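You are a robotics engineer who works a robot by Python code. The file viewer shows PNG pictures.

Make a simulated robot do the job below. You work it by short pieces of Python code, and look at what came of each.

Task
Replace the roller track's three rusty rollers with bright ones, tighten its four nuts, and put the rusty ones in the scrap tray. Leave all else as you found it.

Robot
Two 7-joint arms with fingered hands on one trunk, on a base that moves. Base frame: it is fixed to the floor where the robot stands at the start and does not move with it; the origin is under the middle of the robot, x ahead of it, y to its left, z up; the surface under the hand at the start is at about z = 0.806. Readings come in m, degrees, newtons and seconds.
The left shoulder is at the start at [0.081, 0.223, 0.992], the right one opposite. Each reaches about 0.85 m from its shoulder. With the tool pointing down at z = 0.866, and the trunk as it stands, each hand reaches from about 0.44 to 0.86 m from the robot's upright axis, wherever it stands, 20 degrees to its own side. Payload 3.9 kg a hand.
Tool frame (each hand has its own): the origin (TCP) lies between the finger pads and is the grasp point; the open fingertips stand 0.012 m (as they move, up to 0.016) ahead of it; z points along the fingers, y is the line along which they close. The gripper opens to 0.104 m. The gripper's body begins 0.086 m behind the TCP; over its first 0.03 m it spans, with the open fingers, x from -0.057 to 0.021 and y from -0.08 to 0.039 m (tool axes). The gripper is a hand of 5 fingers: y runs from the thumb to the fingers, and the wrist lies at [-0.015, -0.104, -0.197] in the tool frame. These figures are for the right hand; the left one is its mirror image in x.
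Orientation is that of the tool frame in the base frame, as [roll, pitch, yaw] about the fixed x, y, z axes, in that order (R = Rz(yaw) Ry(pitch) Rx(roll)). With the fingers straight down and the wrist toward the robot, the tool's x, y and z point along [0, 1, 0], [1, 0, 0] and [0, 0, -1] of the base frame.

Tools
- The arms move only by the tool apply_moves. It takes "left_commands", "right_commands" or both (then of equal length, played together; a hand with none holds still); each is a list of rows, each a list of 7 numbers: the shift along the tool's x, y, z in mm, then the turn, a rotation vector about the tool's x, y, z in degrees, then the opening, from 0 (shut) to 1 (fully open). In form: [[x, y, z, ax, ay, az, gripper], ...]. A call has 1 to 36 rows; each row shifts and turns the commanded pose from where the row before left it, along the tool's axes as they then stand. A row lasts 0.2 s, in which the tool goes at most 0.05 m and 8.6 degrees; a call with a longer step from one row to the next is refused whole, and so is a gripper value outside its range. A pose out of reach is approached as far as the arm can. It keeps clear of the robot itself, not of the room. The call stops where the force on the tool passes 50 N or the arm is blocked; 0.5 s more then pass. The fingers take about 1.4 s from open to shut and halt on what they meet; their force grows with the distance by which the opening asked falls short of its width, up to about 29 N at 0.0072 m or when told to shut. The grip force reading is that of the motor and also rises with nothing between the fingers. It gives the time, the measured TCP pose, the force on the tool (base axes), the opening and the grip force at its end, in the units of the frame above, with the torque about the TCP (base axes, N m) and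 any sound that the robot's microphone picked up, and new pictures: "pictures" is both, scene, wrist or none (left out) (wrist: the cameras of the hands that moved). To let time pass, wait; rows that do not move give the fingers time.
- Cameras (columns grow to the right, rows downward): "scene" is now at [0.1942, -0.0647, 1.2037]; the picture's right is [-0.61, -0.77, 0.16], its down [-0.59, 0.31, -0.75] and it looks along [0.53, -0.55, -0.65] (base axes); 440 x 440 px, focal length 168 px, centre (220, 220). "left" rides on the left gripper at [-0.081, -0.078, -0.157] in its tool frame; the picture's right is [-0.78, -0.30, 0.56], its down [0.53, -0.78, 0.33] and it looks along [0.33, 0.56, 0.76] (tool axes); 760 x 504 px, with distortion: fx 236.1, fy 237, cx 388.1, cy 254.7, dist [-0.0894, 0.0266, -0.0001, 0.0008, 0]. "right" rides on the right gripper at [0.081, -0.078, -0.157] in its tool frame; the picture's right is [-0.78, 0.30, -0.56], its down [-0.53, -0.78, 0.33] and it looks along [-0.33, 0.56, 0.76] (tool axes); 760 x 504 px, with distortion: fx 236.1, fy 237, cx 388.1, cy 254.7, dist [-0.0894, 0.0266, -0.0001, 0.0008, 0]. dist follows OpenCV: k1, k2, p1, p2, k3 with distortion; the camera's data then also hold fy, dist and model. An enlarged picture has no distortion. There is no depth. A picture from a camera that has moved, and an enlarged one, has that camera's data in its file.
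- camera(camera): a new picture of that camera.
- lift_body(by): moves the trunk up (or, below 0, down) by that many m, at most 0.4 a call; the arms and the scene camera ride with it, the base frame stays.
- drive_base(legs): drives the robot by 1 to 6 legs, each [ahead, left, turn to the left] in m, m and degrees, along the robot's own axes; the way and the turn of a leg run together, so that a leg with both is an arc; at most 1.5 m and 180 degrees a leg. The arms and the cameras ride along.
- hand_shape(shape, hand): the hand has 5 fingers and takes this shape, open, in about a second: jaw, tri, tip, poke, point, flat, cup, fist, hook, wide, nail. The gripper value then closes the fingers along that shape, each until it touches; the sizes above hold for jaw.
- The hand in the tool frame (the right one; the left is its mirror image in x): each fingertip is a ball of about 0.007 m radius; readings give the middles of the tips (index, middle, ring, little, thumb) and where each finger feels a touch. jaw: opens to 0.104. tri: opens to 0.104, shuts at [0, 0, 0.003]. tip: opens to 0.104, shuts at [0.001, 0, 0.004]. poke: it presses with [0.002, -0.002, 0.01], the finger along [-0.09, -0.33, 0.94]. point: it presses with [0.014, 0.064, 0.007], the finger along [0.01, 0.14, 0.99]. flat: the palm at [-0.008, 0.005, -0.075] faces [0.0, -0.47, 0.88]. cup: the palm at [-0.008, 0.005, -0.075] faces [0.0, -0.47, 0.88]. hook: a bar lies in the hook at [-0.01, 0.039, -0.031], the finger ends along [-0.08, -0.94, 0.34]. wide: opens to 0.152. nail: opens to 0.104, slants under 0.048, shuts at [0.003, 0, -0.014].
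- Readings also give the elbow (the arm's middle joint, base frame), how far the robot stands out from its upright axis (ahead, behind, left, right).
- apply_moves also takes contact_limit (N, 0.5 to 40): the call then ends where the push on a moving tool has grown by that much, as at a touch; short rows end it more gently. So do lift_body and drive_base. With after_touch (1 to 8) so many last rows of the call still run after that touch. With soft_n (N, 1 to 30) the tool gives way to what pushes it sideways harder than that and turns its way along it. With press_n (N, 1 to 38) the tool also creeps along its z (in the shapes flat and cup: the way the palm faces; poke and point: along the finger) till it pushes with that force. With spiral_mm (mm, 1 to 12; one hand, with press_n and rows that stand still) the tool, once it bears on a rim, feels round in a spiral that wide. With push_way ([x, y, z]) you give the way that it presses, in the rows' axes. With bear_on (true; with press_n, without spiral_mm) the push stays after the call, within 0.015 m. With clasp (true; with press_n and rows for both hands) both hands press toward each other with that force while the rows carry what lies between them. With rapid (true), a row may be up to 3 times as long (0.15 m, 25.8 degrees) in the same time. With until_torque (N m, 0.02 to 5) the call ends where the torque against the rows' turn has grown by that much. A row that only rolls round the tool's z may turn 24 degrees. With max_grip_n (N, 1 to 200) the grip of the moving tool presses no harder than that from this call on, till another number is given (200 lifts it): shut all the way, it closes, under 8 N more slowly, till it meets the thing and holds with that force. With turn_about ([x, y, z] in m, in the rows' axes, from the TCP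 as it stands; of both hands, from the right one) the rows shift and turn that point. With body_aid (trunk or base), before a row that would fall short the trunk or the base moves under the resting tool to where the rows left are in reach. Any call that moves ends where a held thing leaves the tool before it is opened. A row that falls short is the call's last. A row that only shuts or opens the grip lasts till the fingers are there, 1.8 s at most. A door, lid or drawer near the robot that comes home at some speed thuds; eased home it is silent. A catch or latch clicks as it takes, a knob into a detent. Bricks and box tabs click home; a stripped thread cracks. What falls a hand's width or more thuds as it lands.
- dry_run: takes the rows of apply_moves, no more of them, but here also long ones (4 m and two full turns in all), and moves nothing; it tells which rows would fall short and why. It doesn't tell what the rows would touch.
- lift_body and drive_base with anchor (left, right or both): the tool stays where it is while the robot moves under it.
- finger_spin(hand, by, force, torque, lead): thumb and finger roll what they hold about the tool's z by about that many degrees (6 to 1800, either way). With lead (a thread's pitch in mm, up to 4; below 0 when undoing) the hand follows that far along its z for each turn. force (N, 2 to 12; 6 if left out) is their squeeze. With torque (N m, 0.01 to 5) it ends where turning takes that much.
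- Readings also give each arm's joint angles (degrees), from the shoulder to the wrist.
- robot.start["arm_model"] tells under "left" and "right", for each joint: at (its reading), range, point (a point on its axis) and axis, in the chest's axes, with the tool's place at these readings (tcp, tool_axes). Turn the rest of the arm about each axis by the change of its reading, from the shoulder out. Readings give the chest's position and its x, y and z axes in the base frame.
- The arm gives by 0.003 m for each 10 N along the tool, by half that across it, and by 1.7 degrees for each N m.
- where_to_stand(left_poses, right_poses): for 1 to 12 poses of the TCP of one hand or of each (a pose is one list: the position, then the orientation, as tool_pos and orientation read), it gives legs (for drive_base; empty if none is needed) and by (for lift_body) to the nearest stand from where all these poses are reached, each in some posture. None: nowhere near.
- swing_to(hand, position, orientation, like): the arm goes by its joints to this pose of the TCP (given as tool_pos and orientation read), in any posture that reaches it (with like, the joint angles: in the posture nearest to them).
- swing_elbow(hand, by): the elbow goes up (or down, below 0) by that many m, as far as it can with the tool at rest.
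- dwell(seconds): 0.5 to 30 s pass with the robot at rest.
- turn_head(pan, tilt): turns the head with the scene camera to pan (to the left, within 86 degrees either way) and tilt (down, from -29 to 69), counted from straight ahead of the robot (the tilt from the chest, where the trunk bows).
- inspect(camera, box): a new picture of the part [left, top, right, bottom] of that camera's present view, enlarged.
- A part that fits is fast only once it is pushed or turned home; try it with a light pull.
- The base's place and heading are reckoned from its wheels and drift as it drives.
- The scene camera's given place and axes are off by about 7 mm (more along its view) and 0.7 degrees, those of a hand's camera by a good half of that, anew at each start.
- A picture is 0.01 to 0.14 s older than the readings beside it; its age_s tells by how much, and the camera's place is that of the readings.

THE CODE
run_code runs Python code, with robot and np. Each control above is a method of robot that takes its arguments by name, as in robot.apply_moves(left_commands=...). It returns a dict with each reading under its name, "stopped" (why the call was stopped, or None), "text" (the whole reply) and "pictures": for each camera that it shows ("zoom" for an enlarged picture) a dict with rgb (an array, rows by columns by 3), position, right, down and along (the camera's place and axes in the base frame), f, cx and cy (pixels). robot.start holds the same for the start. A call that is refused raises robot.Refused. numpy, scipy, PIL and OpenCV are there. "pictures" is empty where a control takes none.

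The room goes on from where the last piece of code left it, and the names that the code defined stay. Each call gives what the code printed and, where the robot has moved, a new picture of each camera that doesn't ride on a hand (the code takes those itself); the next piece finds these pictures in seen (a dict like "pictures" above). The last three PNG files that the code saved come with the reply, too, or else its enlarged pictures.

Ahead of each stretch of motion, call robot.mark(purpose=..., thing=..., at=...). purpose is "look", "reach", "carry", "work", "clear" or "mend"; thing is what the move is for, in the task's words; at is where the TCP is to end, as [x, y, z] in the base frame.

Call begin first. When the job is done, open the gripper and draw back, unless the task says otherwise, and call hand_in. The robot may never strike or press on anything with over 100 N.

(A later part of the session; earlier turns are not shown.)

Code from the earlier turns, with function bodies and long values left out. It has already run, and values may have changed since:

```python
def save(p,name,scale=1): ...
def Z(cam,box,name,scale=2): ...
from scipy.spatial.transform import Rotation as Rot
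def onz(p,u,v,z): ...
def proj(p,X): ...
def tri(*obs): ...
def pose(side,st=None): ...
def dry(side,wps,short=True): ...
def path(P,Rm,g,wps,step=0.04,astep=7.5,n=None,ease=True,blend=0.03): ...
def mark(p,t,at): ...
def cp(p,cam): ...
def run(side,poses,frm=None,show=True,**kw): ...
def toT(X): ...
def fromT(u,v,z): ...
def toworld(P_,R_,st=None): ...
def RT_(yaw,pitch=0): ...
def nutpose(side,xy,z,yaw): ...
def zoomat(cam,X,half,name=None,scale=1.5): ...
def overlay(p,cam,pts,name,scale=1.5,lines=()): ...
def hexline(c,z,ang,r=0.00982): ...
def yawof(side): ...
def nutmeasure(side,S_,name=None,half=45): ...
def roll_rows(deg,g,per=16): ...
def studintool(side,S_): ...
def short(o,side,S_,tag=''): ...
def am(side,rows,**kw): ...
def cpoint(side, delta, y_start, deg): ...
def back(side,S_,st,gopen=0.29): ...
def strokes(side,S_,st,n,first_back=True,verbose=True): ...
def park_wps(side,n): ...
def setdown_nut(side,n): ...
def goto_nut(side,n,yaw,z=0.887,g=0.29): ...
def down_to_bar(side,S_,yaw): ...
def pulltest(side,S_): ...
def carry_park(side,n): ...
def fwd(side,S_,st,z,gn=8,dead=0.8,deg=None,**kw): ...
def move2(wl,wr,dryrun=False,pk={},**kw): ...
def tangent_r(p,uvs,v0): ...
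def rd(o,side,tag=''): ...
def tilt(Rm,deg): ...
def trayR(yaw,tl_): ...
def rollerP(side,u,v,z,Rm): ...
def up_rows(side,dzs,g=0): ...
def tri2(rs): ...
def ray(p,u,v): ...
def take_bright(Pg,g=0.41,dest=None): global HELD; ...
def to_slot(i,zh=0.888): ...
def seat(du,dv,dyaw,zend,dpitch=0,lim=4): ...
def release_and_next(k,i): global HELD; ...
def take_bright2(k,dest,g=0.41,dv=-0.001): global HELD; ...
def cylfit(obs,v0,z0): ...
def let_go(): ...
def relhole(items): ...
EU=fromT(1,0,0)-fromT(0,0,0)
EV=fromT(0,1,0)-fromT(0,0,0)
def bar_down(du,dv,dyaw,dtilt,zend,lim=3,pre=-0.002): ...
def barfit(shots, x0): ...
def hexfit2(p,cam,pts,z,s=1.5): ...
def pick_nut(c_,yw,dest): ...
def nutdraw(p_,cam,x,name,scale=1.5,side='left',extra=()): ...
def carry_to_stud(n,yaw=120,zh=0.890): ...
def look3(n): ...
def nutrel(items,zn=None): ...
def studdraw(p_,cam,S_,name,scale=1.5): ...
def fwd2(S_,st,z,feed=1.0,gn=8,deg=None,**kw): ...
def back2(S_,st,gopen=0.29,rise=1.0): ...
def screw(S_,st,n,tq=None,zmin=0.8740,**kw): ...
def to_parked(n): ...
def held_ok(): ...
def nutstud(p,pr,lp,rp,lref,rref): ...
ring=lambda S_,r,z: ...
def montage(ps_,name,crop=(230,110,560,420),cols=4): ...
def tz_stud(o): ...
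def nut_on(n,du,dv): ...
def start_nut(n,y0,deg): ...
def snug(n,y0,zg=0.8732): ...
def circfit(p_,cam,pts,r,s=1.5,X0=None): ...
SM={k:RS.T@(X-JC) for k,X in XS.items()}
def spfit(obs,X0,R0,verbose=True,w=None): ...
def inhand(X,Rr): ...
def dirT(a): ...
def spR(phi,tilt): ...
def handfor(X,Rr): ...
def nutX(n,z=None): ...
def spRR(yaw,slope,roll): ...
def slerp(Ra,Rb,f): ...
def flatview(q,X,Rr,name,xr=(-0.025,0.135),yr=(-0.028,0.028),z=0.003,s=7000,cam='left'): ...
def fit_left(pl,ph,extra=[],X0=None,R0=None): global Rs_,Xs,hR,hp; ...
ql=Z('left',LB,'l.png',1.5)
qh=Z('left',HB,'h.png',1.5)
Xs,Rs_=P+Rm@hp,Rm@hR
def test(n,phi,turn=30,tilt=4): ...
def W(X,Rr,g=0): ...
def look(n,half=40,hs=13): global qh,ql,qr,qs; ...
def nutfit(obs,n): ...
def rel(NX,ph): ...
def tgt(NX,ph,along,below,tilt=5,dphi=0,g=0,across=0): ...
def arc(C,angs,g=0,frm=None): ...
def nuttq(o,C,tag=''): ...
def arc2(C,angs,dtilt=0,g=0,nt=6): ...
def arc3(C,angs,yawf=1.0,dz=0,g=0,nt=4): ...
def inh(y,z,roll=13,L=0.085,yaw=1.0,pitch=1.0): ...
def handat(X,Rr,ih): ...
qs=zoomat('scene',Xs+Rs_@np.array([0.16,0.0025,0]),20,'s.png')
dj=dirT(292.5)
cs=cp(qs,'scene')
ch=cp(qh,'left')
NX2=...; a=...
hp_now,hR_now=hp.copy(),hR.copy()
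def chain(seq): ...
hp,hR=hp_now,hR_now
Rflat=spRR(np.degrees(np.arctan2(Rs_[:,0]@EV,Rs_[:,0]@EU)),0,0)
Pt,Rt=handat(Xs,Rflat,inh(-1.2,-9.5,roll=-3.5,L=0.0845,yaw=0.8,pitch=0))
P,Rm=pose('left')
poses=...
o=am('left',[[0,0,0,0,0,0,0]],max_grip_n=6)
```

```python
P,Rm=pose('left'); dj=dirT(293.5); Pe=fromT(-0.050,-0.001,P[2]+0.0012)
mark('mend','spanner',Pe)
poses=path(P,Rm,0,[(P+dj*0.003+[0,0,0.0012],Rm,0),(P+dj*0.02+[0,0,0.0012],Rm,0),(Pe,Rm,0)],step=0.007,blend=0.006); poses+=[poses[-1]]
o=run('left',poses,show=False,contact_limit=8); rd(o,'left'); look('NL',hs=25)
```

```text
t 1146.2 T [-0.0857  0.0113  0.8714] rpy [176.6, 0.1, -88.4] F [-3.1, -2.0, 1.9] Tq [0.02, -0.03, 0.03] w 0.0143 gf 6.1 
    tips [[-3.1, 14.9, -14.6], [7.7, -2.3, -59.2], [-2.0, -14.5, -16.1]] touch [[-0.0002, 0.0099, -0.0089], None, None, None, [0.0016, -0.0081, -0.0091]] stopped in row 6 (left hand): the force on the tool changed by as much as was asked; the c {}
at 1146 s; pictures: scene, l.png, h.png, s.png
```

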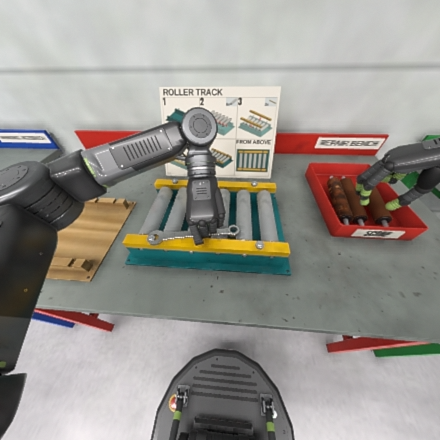

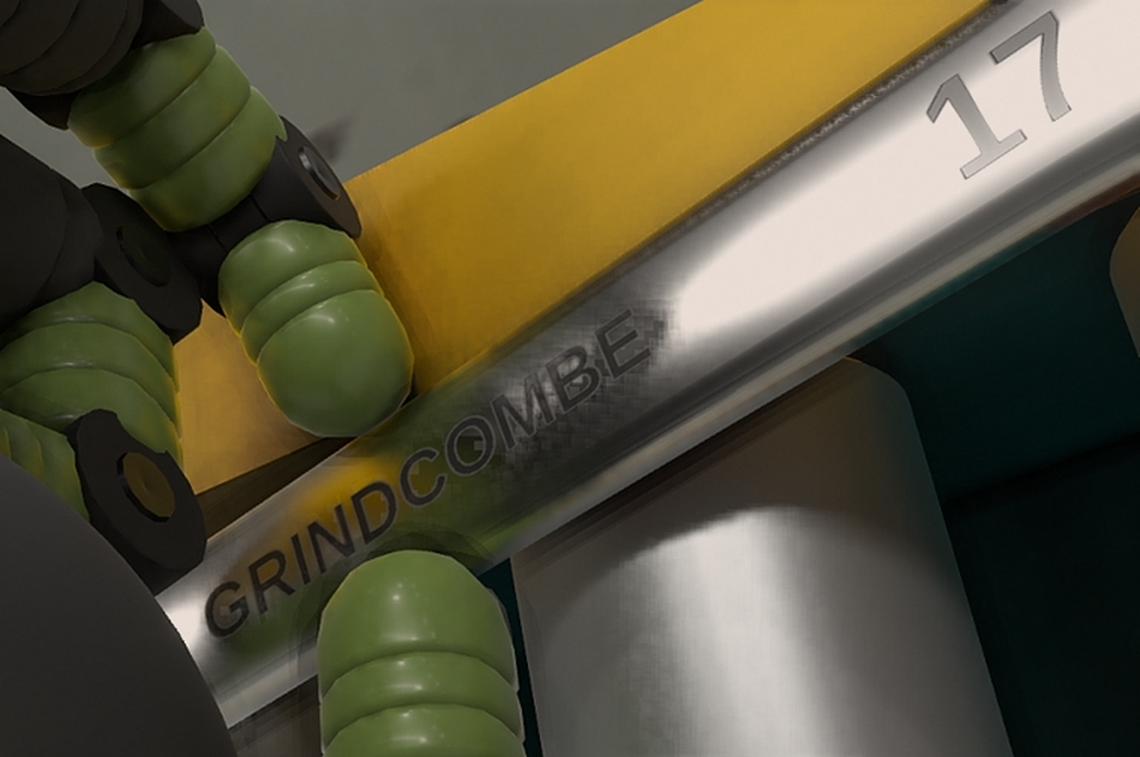

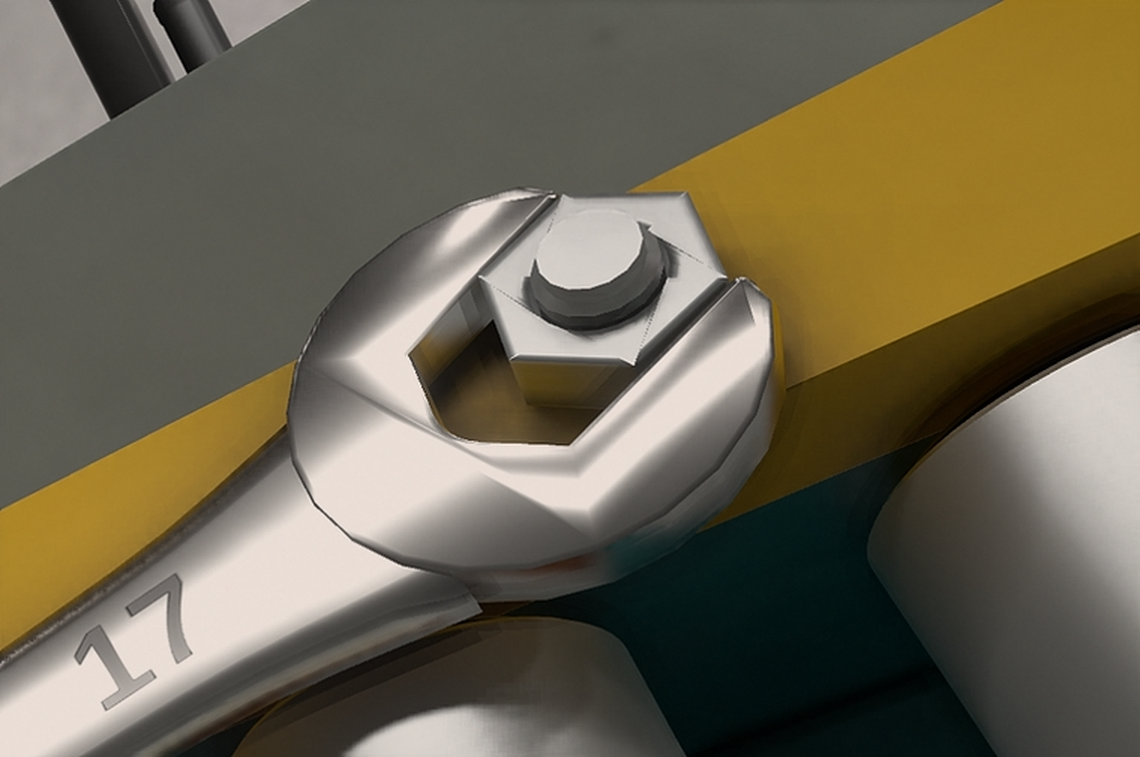

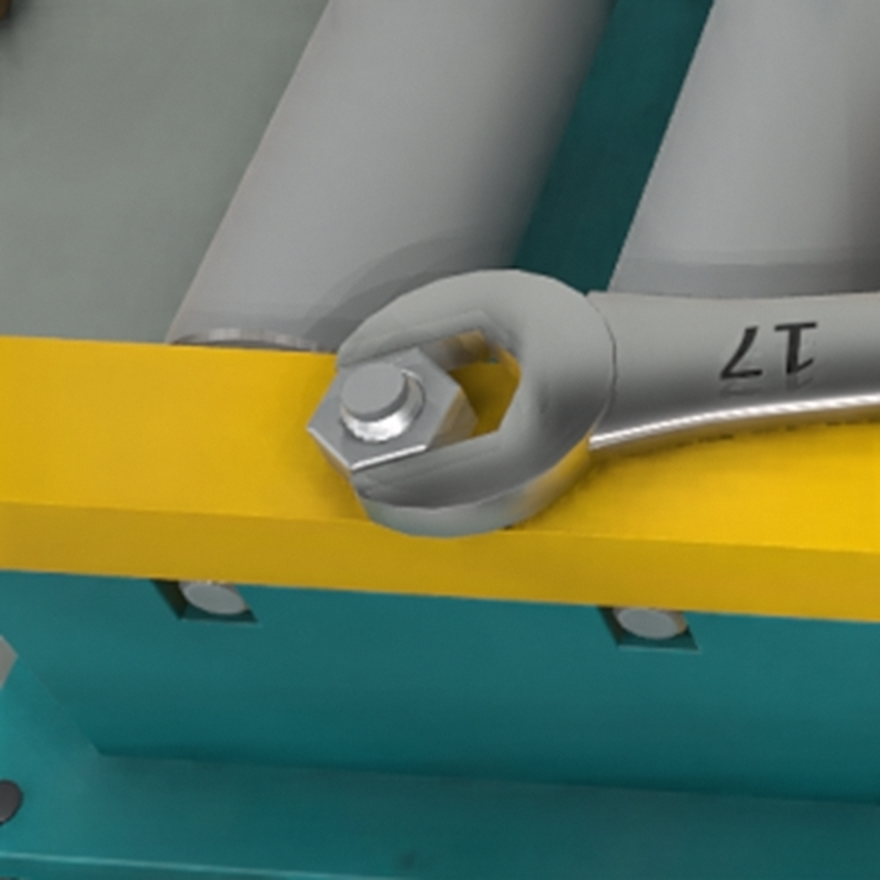

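```python
Xr=Xs+Rs_@np.array([0.187,0.0025,0])
qr=zoomat('right',Xr,30,'r.png'); qs=zoomat('scene',Xr,12,'s.png'); qr2=zoomat('right',Xs,14,'r2.png')
```

```text
at 1146 s; pictures: r.png, s.png, r2.png
```

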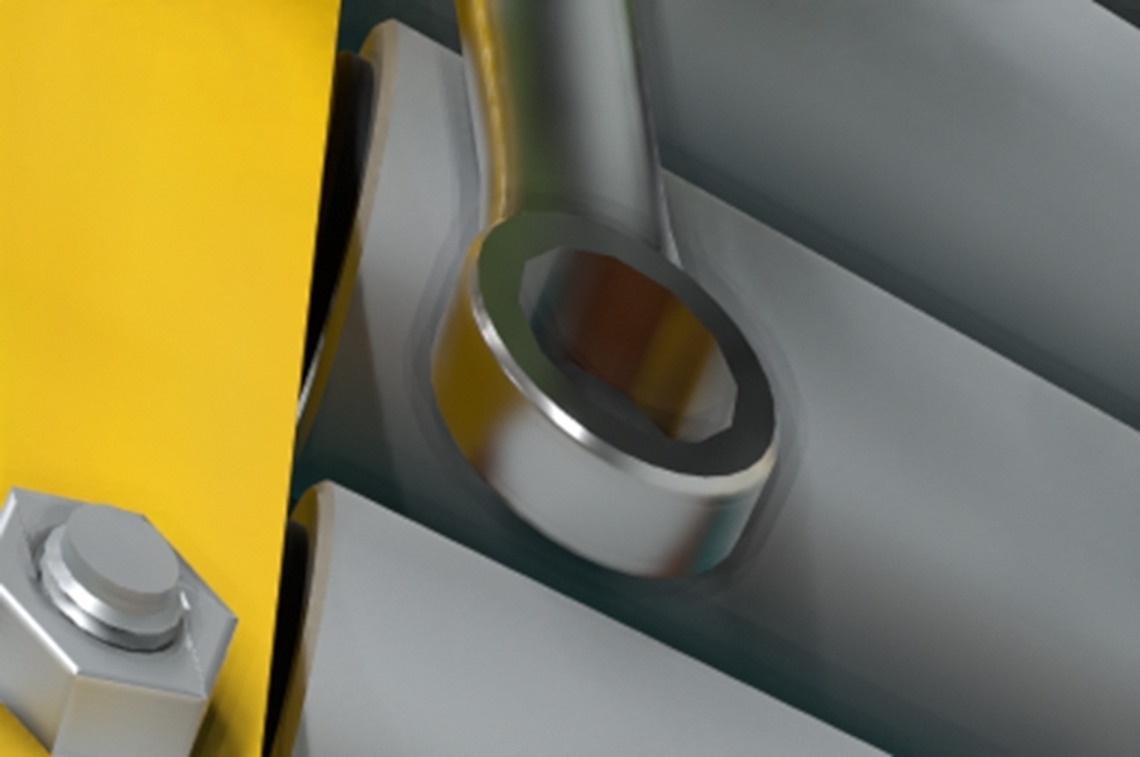

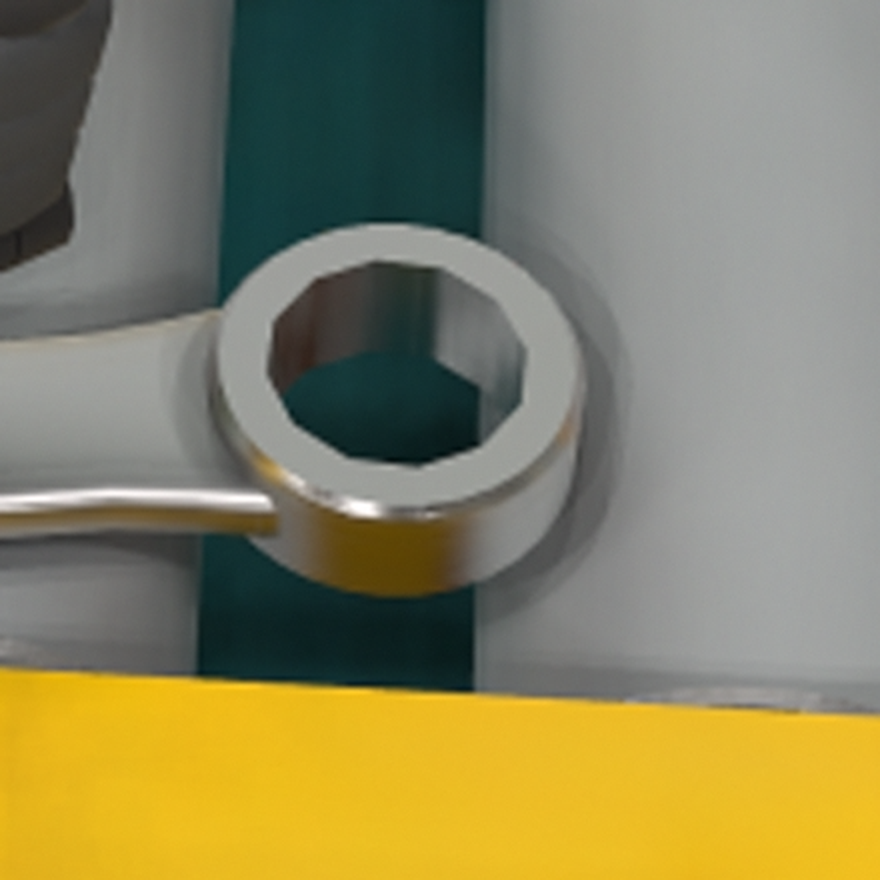

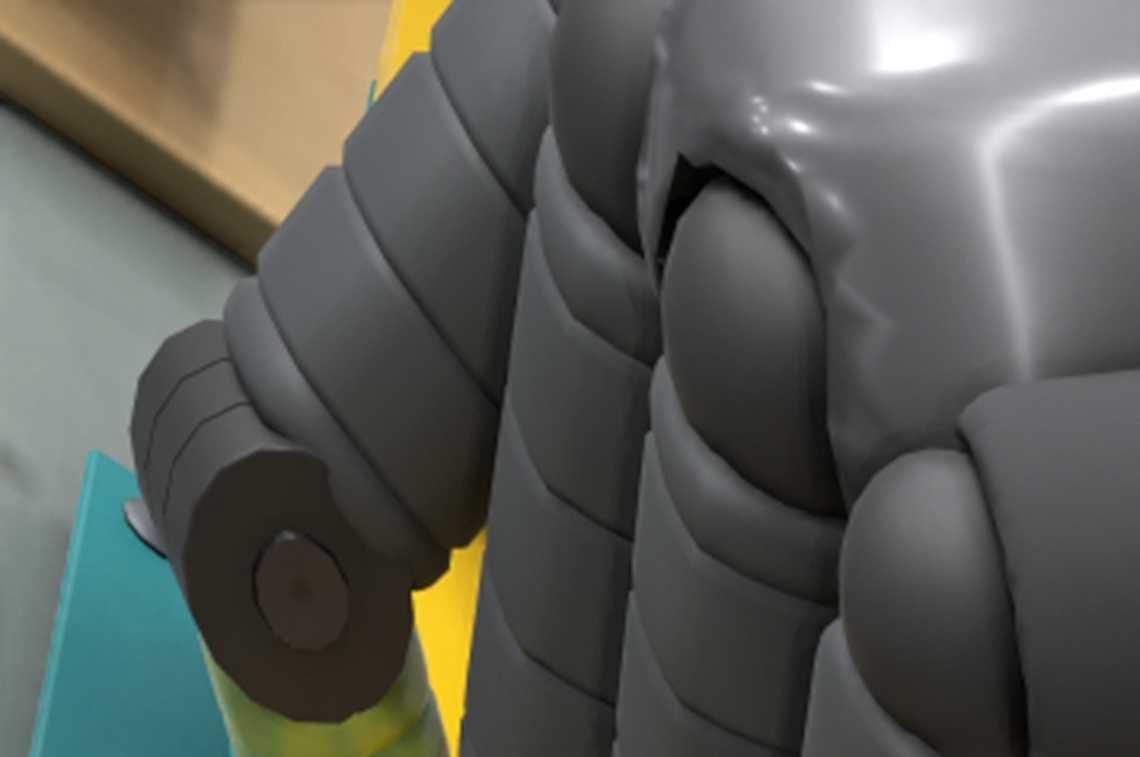

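```python
Xring,r=tri((cp(qr,'right'),627/1.5,344/1.5),(cp(qs,'scene'),402/2,368/2)); print(toT(Xring),r,(Rs_.T@(Xring-Xs)*1000).round(1))
c=cp(qs,'scene'); a=onz(c,218/2,368/2,Xring[2]); b=onz(c,587/2,368/2,Xring[2]); print('OD',np.linalg.norm(a-b))
# thickness from the near rim: top (402,515) bottom (400,596)
t=onz(c,402/2,515/2,Xring[2]); 
for h in (0.010,0.012,0.014): print(h,proj(c,t-[0,0,h])[0]*2)
P,Rm=pose('left'); print('ring in hand',Rm.T@(Xring-P)*1000)
ch=cp(qh,'left'); hp=np.array([-0.105,0,-0.01]); hR=np.diag([1.,-1,-1])
fit_left({'G':(228,608),'O':(468,447),'Etop':(630,309),'Ebot':(651,358),'1top':(948,76),'7cor':(1053,10),'7bot':(1060,118)},{'7cor':(178,572),'tipA':(558,195),'inA':(409,353),'inB':(571,444),'tipB':(739,277)})
print('ring by left cam',(hp+hR@np.array([0.187,0.0025,0.0065]))*1000)
```

```text
[-0.0721 -0.0665  0.8838] [0.3, 0.3] [184.5   5.4   4.2]
OD 0.027372038235923907
0.01 [396.2286 594.1316]
0.012 [395.1005 609.5983]
0.014 [393.9809 624.9483]
ring in hand [ 78.9544  -0.0436 -12.564 ]
res mm [-0.13  0.03  0.12 -0.18  0.06  0.   -0.16 -0.16  0.33  0.38  0.02  0.15  0.11 -0.25 -0.08  0.18 -0.18 -0.17 -0.19  0.06 -0.18 -0.01  0.29 -0.02]
JC [-0.1064  0.1152  0.8824] in hand [-105.8444    4.2157  -10.5769] roll -4.0 axis [ 1.    -0.01   0.021] shank mid at grip [-0.0213  0.6652 -8.5564]
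ring by left cam [ 81.2237   0.3036 -13.3587]
at 1146 s; pictures: none, as the robot has not moved
```

```python
P,Rm=pose('left'); Rt=Rm@Rot.from_euler('x',-2.5,degrees=True).as_matrix(); Pt=P+Rm@np.array([0.0828,0.0012,0]); Pt[2]=P[2]-0.0005
mark('mend','spanner',Pt)
poses=[(P+[0,0,0.001],Rm,0.3)]+path(P+[0,0,0.001],Rm,0.3,[(P+Rm[:,0]*0.01+[0,0,0.005],Rm,0.37),(Pt+[0,0,0.005],Rt,0.37)],step=0.02,blend=0.003)
o=run('left',poses,show=False)
P1,R1=pose('left'); d=Pt-P1
o=run('left',[(P1+d*[1,1,f],Rt,0.37) for f in (0.4,0.7,0.9,1.1,1.3)],show=False,contact_limit=2.5); rd(o,'left')
def lookring():
    global ql,qs,qr
    P,Rm=pose('left'); ql=Z('left',[320,235,450,321],'l.png',1.5); qs=zoomat('scene',P+[0,0,0.01],16,'s.png'); qr=zoomat('right',P+[0,0,0.01],30,'r.png')
lookring()
```

```text
t 1150.0 T [-0.0756 -0.0724  0.8701] rpy [173.6, -0.2, -88.3] F [-0.6, 0.0, 1.0] Tq [0.02, 0.02, -0.03] w 0.0381 gf 0.2 
    tips [[-1.9, 25.7, -13.4], [9.2, -3.2, -46.7], [-2.0, -26.9, -15.3]] touch [[-0.0051, 0.0225, -0.0063], None, None, None, None] stopped in row 5 (left hand): the force on the tool changed by as much as was asked; the c {}
at 1150 s; pictures: scene, l.png, s.png, r.png
```

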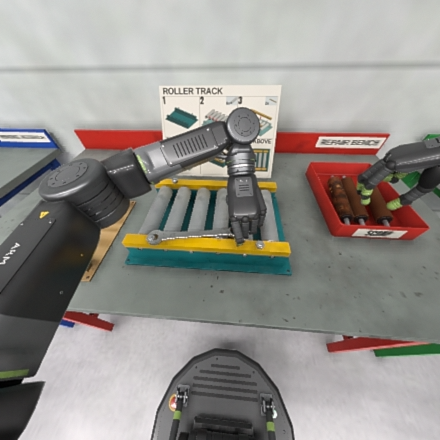

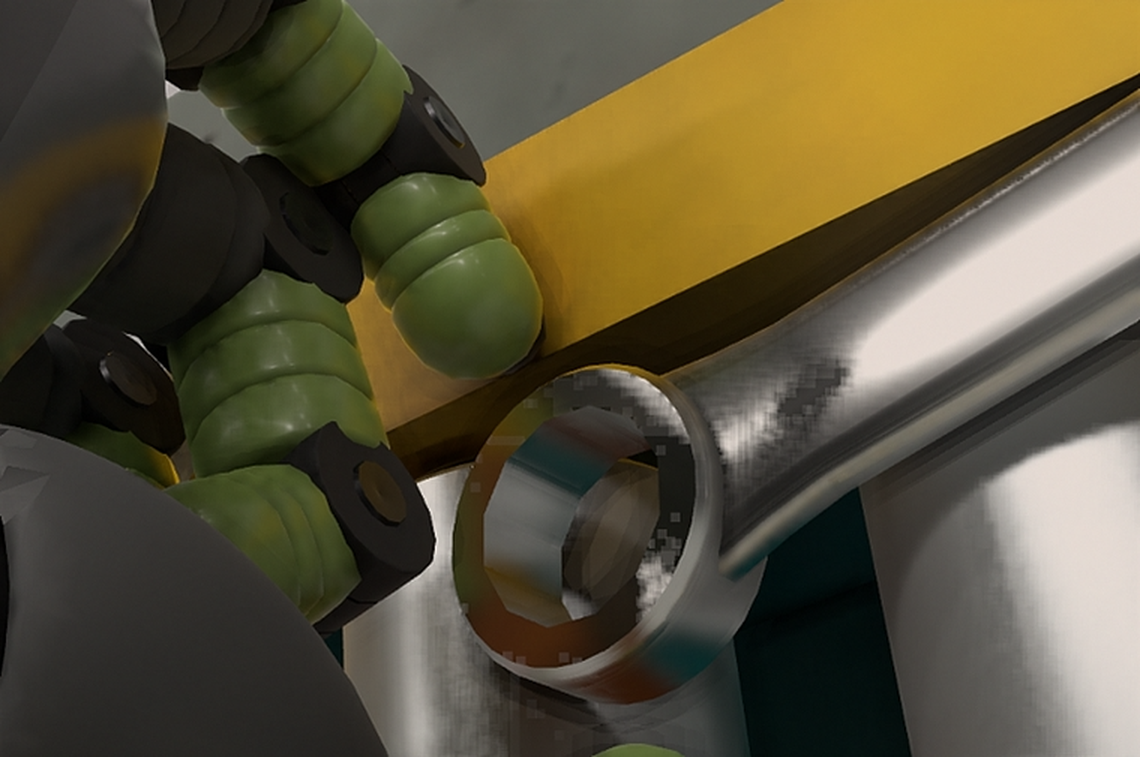

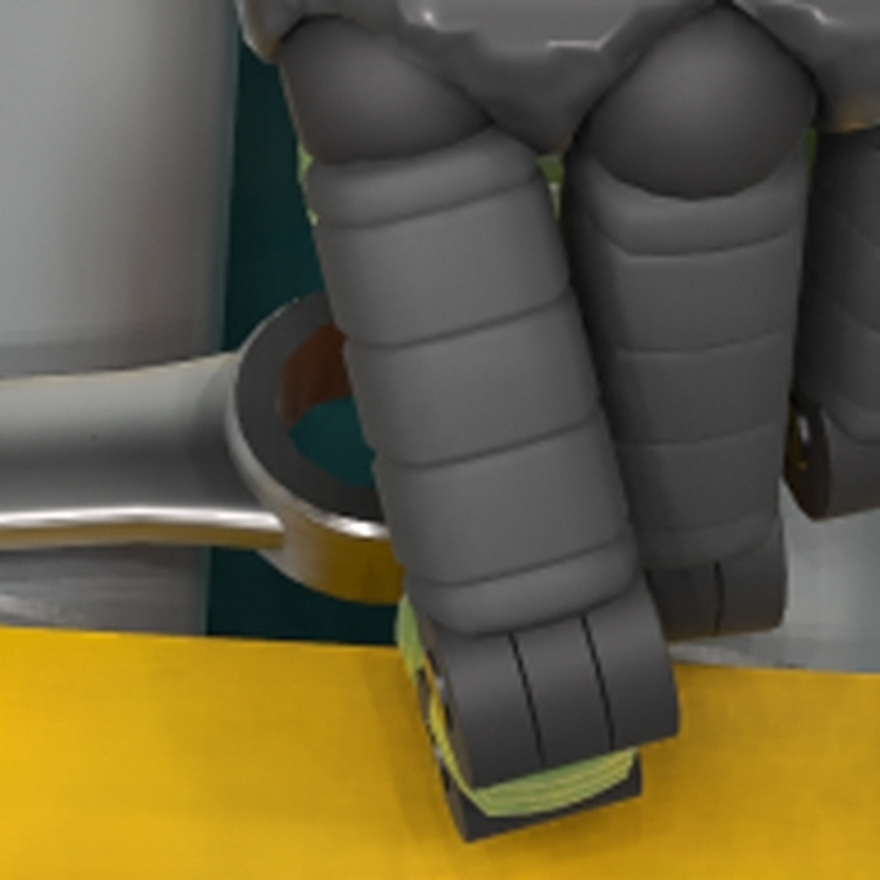

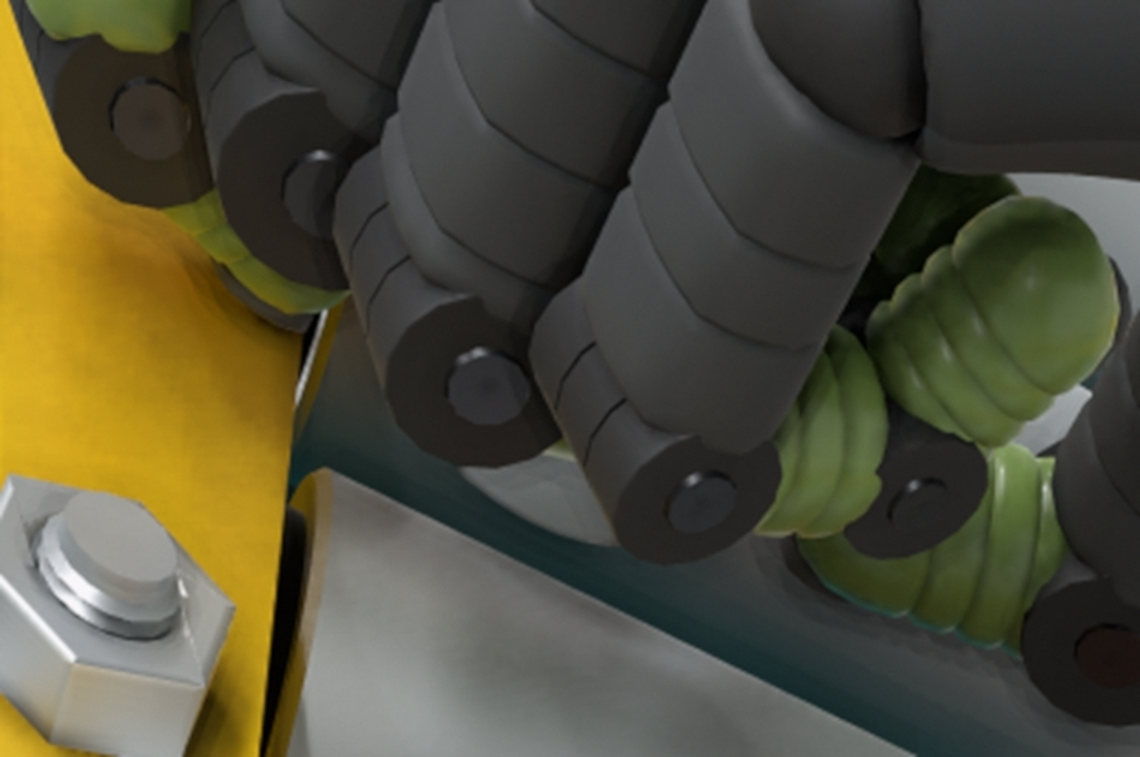

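```python
def ringfit(q,pts,R,r0=None,z0=-0.014,cam='left'):
    """circle through pixel points lying in a plane with normal R[:,2]; returns centre in the tool frame for several depths"""
    c=cp(q,cam); P,Rm=pose('left'); n=R[:,2]; out=[]
    for z in (z0-0.002,z0,z0+0.002):
        X0=P+Rm@np.array([0,0,z]); W_=[]
        for u,v in pts:
            o_,d_=ray(c,u/1.5,v/1.5); W_.append(o_+d_*((X0-o_)@n)/(d_@n))
        A=(np.array(W_)-X0)@R[:,:2]; s=np.linalg.lstsq(np.c_[2*A,np.ones(len(A))],(A**2).sum(1),rcond=None)[0]
        C=X0+R[:,:2]@s[:2]; print('z',z,'centre in hand',(Rm.T@(C-P)*1000).round(1),'r',round(np.sqrt(s[2]+s[:2]@s[:2])*1000,2),toT(C)); out.append(C)
    return out[1]
C=ringfit(ql,[(589,406),(635,417),(660,461),(657,520),(631,580),(587,619),(540,629),(503,607),(484,563),(486,510),(508,458),(547,421)],Rflat)
```

```text
z -0.016 centre in hand [ -4.6  -1.7 -16.2] r 9.7 [-0.073  -0.0672  0.886 ]
z -0.014 centre in hand [ -3.4  -0.5 -14.1] r 9.85 [-0.0741 -0.0686  0.884 ]
z -0.012 centre in hand [ -2.3   0.6 -11.9] r 9.99 [-0.0753 -0.07    0.882 ]
at 1150 s; pictures: none, as the robot has not moved
```

```python
o=am('left',[[-0.7,0,0,0,0,0,0]],max_grip_n=8); rd(o,'left')
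P,Rm=pose('left'); dj=dirT(293.5)
mark('carry','spanner',P+dj*0.017+[0,0,0.008])
o=run('left',[(P+dj*a+[0,0,z],Rm,0) for a,z in ((0,0.002),(0,0.005),(0.002,0.008),(0.007,0.009),(0.012,0.009),(0.016,0.009),(0.017,0.009))],show=False,contact_limit=6); rd(o,'left')
ql=Z('left',[320,235,450,321],'l.png',1.5); qs=zoomat('scene',nutX('NL')+dj*0.02,16,'s.png'); qh=zoomat('left',nutX('NL')+dj*0.02,75,'h.png')
```

```text
t 1151.8 T [-0.0757 -0.0703  0.87  ] rpy [173.7, -0.2, -88.1] F [-0.4, 0.6, 0.2] Tq [0.02, -0.07, 0.02] w 0.02 gf 8.2 
    tips [[-2.6, 16.5, -14.4], [8.5, -3.1, -53.0], [-1.6, -19.0, -15.5]] touch [[-0.0016, 0.0117, -0.0129], None, None, None, [0.0005, -0.0131, -0.0094]]  {}
 t 1153.7 T [-0.0677 -0.0845  0.878 ] rpy [173.7, -0.2, -88.3] F [-0.7, -0.1, 0.7] Tq [0.01, -0.01, -0.03] w 0.0045 gf 0.0 
    tips [[-3.5, 7.6, -12.9], [8.7, -3.7, -47.8], [-3.3, -12.2, -15.2]] touch None stopped in row 7 (left hand): the held thing left the tool; the commanded pose is now the  {}
at 1156 s; pictures: scene, l.png, s.png, h.png
```

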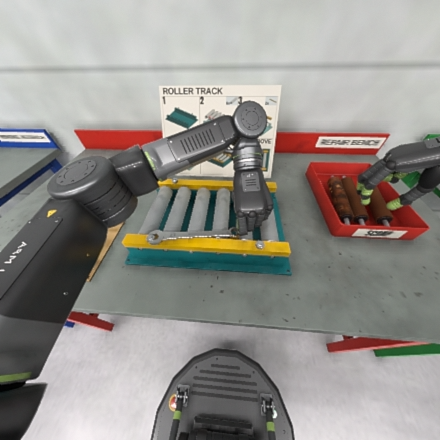

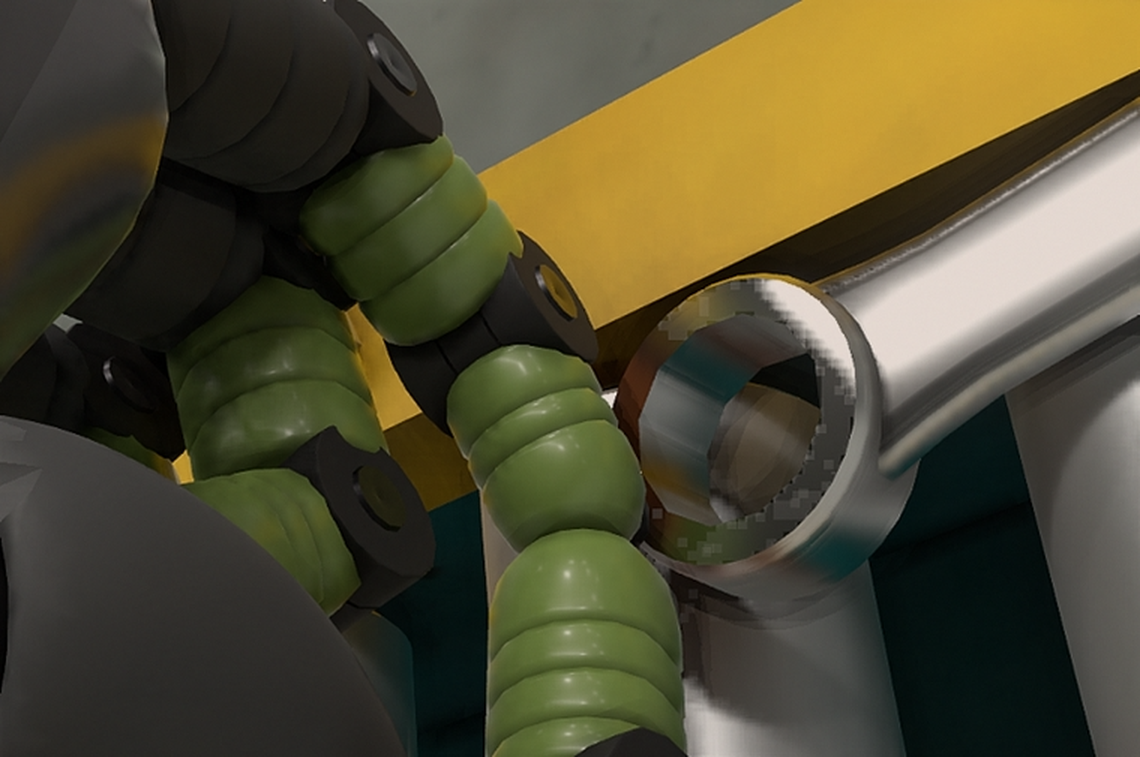

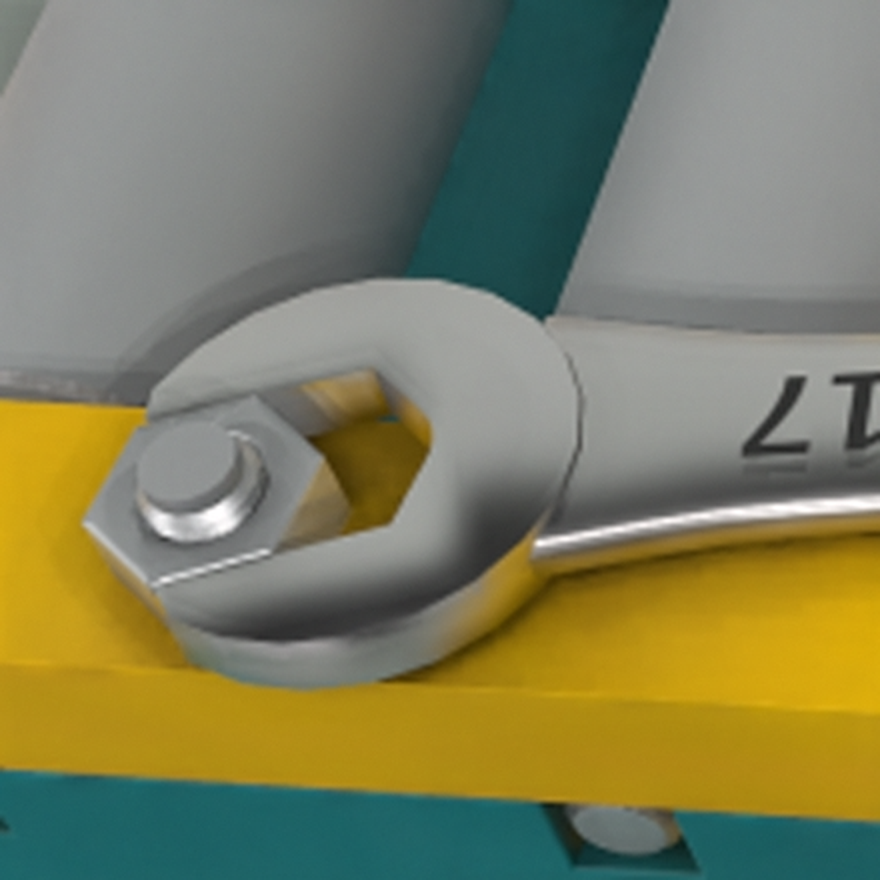

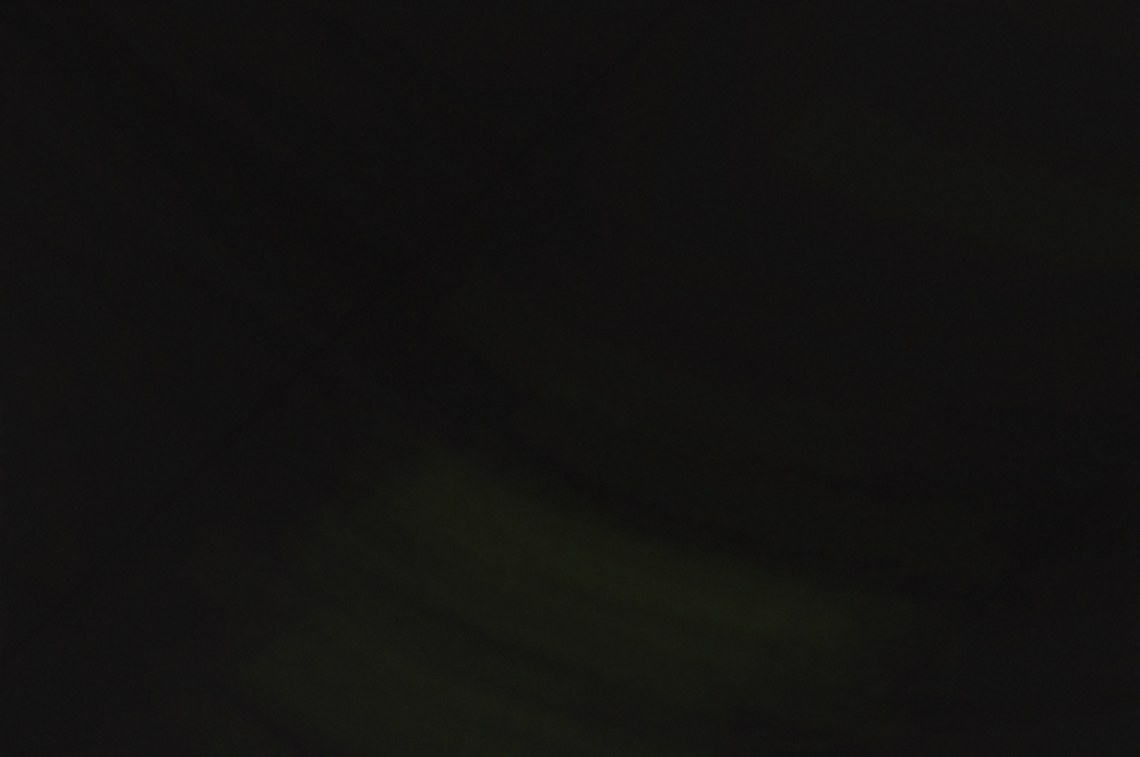

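```python
C=ringfit(ql,[(740,312),(786,323),(817,360),(820,413),(801,469),(762,510),(714,525),(670,508),(644,466),(641,412),(661,363),(698,327)],Rflat,z0=-0.007)
P,Rm=pose('left'); Pt=fromT(-0.0757,-0.0708,0.8702)
mark('mend','spanner',Pt)
o=run('left',[(P+[0,0,0.002],Rm,0.2),(P*0.6+Pt*0.4+[0,0,0.005],Rm,0.37),(Pt+[0,0,0.007],Rm,0.37),(Pt+[0,0,0.004],Rm,0.37),(Pt+[0,0,0.0015],Rm,0.37),(Pt,Rm,0.37),(Pt-[0,0,0.001],Rm,0.37)],show=False,contact_limit=2.5); rd(o,'left')
ql=Z('left',[320,235,450,321],'l.png',1.5)
```

```text
z -0.009000000000000001 centre in hand [-19.8   3.8  -8.6] r 9.56 [-0.0738 -0.0654  0.8869]
z -0.007 centre in hand [-18.9   5.   -6.5] r 9.7 [-0.075  -0.0665  0.885 ]
z -0.005 centre in hand [-18.    6.1  -4.4] r 9.84 [-0.0762 -0.0676  0.883 ]
 t 1158.0 T [-0.0783 -0.0708  0.87  ] rpy [173.6, -0.2, -88.1] F [0.1, -0.1, 0.5] Tq [0.03, 0.01, 0.0] w 0.038 gf 0.1 
    tips [[-1.8, 26.3, -14.2], [9.8, -3.9, -46.9], [-1.9, -27.6, -15.0]] touch [[-0.0048, 0.0237, -0.0056], None, None, None, None]  {}
at 1158 s; pictures: scene, l.png
```

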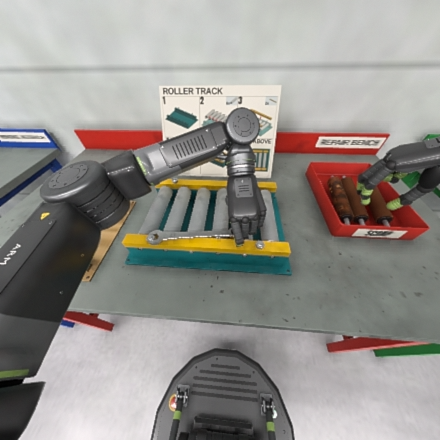

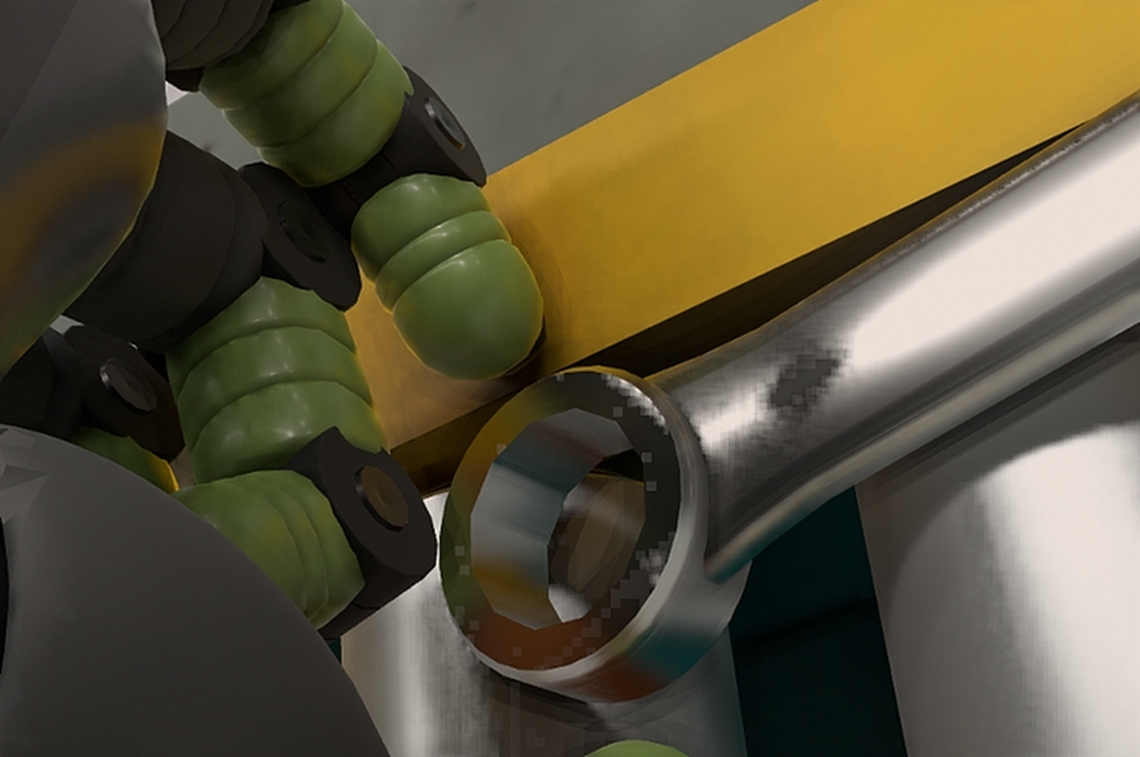

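```python
o=am('left',[[-0.7,0,0,0,0,0,0]],max_grip_n=9); rd(o,'left')
P,Rm=pose('left'); dj=dirT(287); cw=dirT(-172)
mark('carry','spanner',P+dj*0.016+[0,0,0.007])
o=run('left',[(P+dj*a+cw*b+[0,0,z],Rm,0) for a,b,z in ((0,0,0.002),(0,0.001,0.005),(0,0.0028,0.007),(0.001,0.0035,0.007),(0.004,0.0035,0.007),(0.006,0.0035,0.007),(0.006,0.0035,0.007),(0.006,0.0035,0.007))],show=False,contact_limit=3); rd(o,'left')
ql=Z('left',[320,235,450,321],'l.png',1.5); qs=zoomat('scene',nutX('NL')+dj*0.02,16,'s.png')
p=robot.camera(camera='left')['pictures']['left']; save(p,'h.png',1.5)
```

```text
t 1159.4 T [-0.0773 -0.071   0.8694] rpy [173.7, -0.1, -88.3] F [-0.3, 0.1, 1.1] Tq [-0.01, -0.04, -0.01] w 0.0211 gf 9.1 
    tips [[-3.5, 16.3, -13.9], [9.4, -4.1, -49.5], [-2.0, -19.4, -15.7]] touch [[-0.0028, 0.0119, -0.0129], None, None, None, [0.0003, -0.0134, -0.0099]]  {}
 t 1161.5 T [-0.0789 -0.0741  0.8766] rpy [173.7, -0.2, -88.4] F [-0.11, 2.69, -1.07] Tq [-0.05, -0.05, -0.02] w 0.0191 gf 9.2 
    tips [[-3.1, 17.6, -13.3], [8.9, -2.3, -58.9], [-2.0, -19.4, -15.7]] touch [[-0.0009, 0.012, -0.0103], None, None, None, [0.0002, -0.0133, -0.0098]] stopped in row 8 (left hand): the force on the tool changed by as much as was asked; the c {}
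at 1162 s; pictures: scene, l.png, s.png, h.png
```

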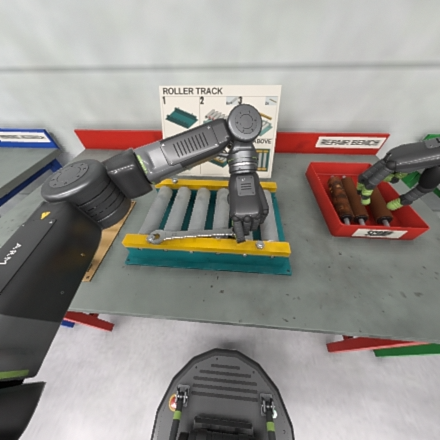

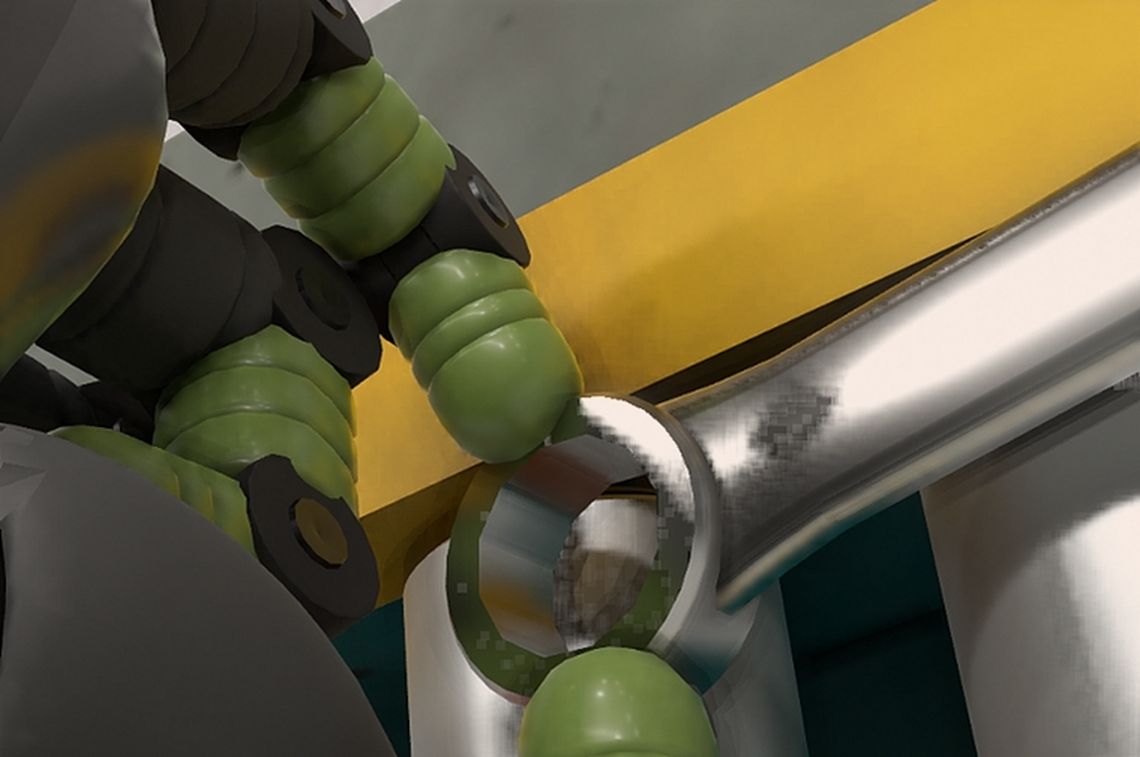

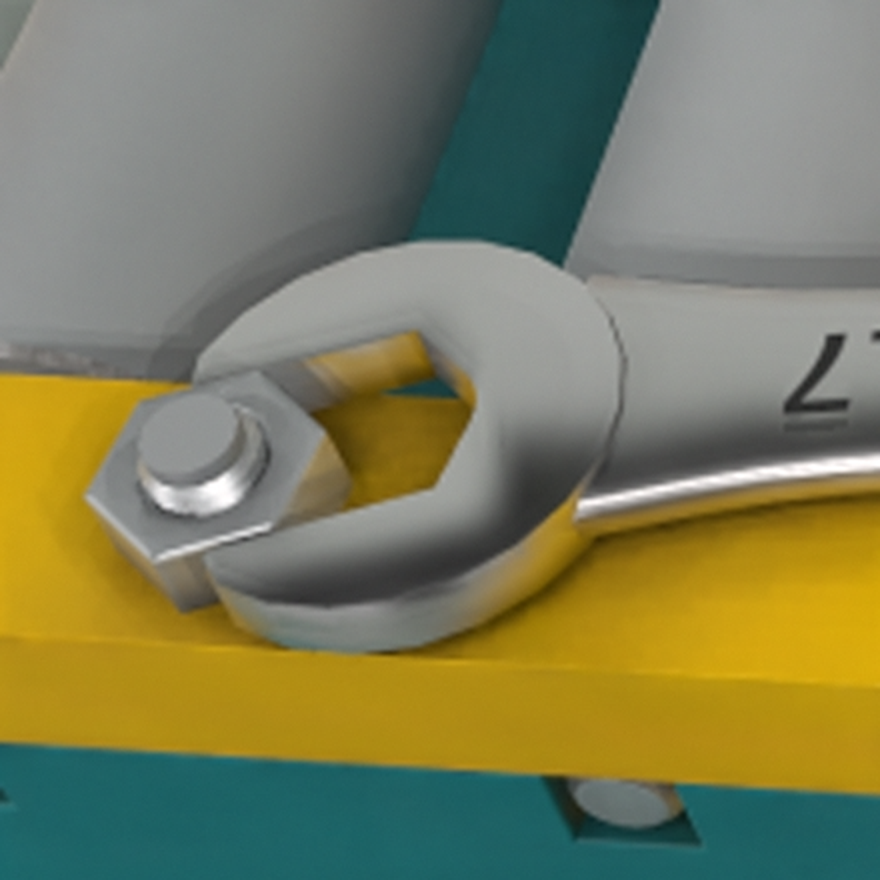

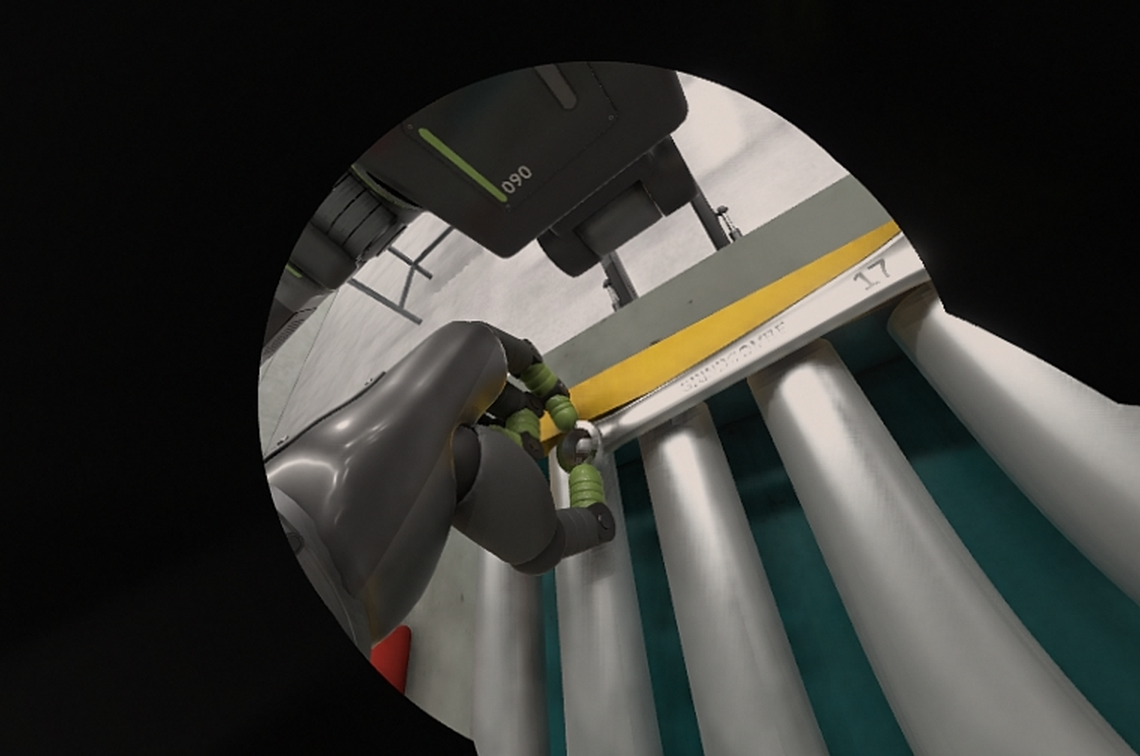

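```python
cs=cp(qs,'scene'); cl=cp(ql,'left'); SM['ring']=np.array([0.1865,0.0025,0.0048])
qh=Z('left',[440,165,620,284],'h.png',1.5); qs2=zoomat('scene',nutX('NL')+dj*0.025,11,'s.png')
```

```text
at 1162 s; pictures: h.png, s.png
```

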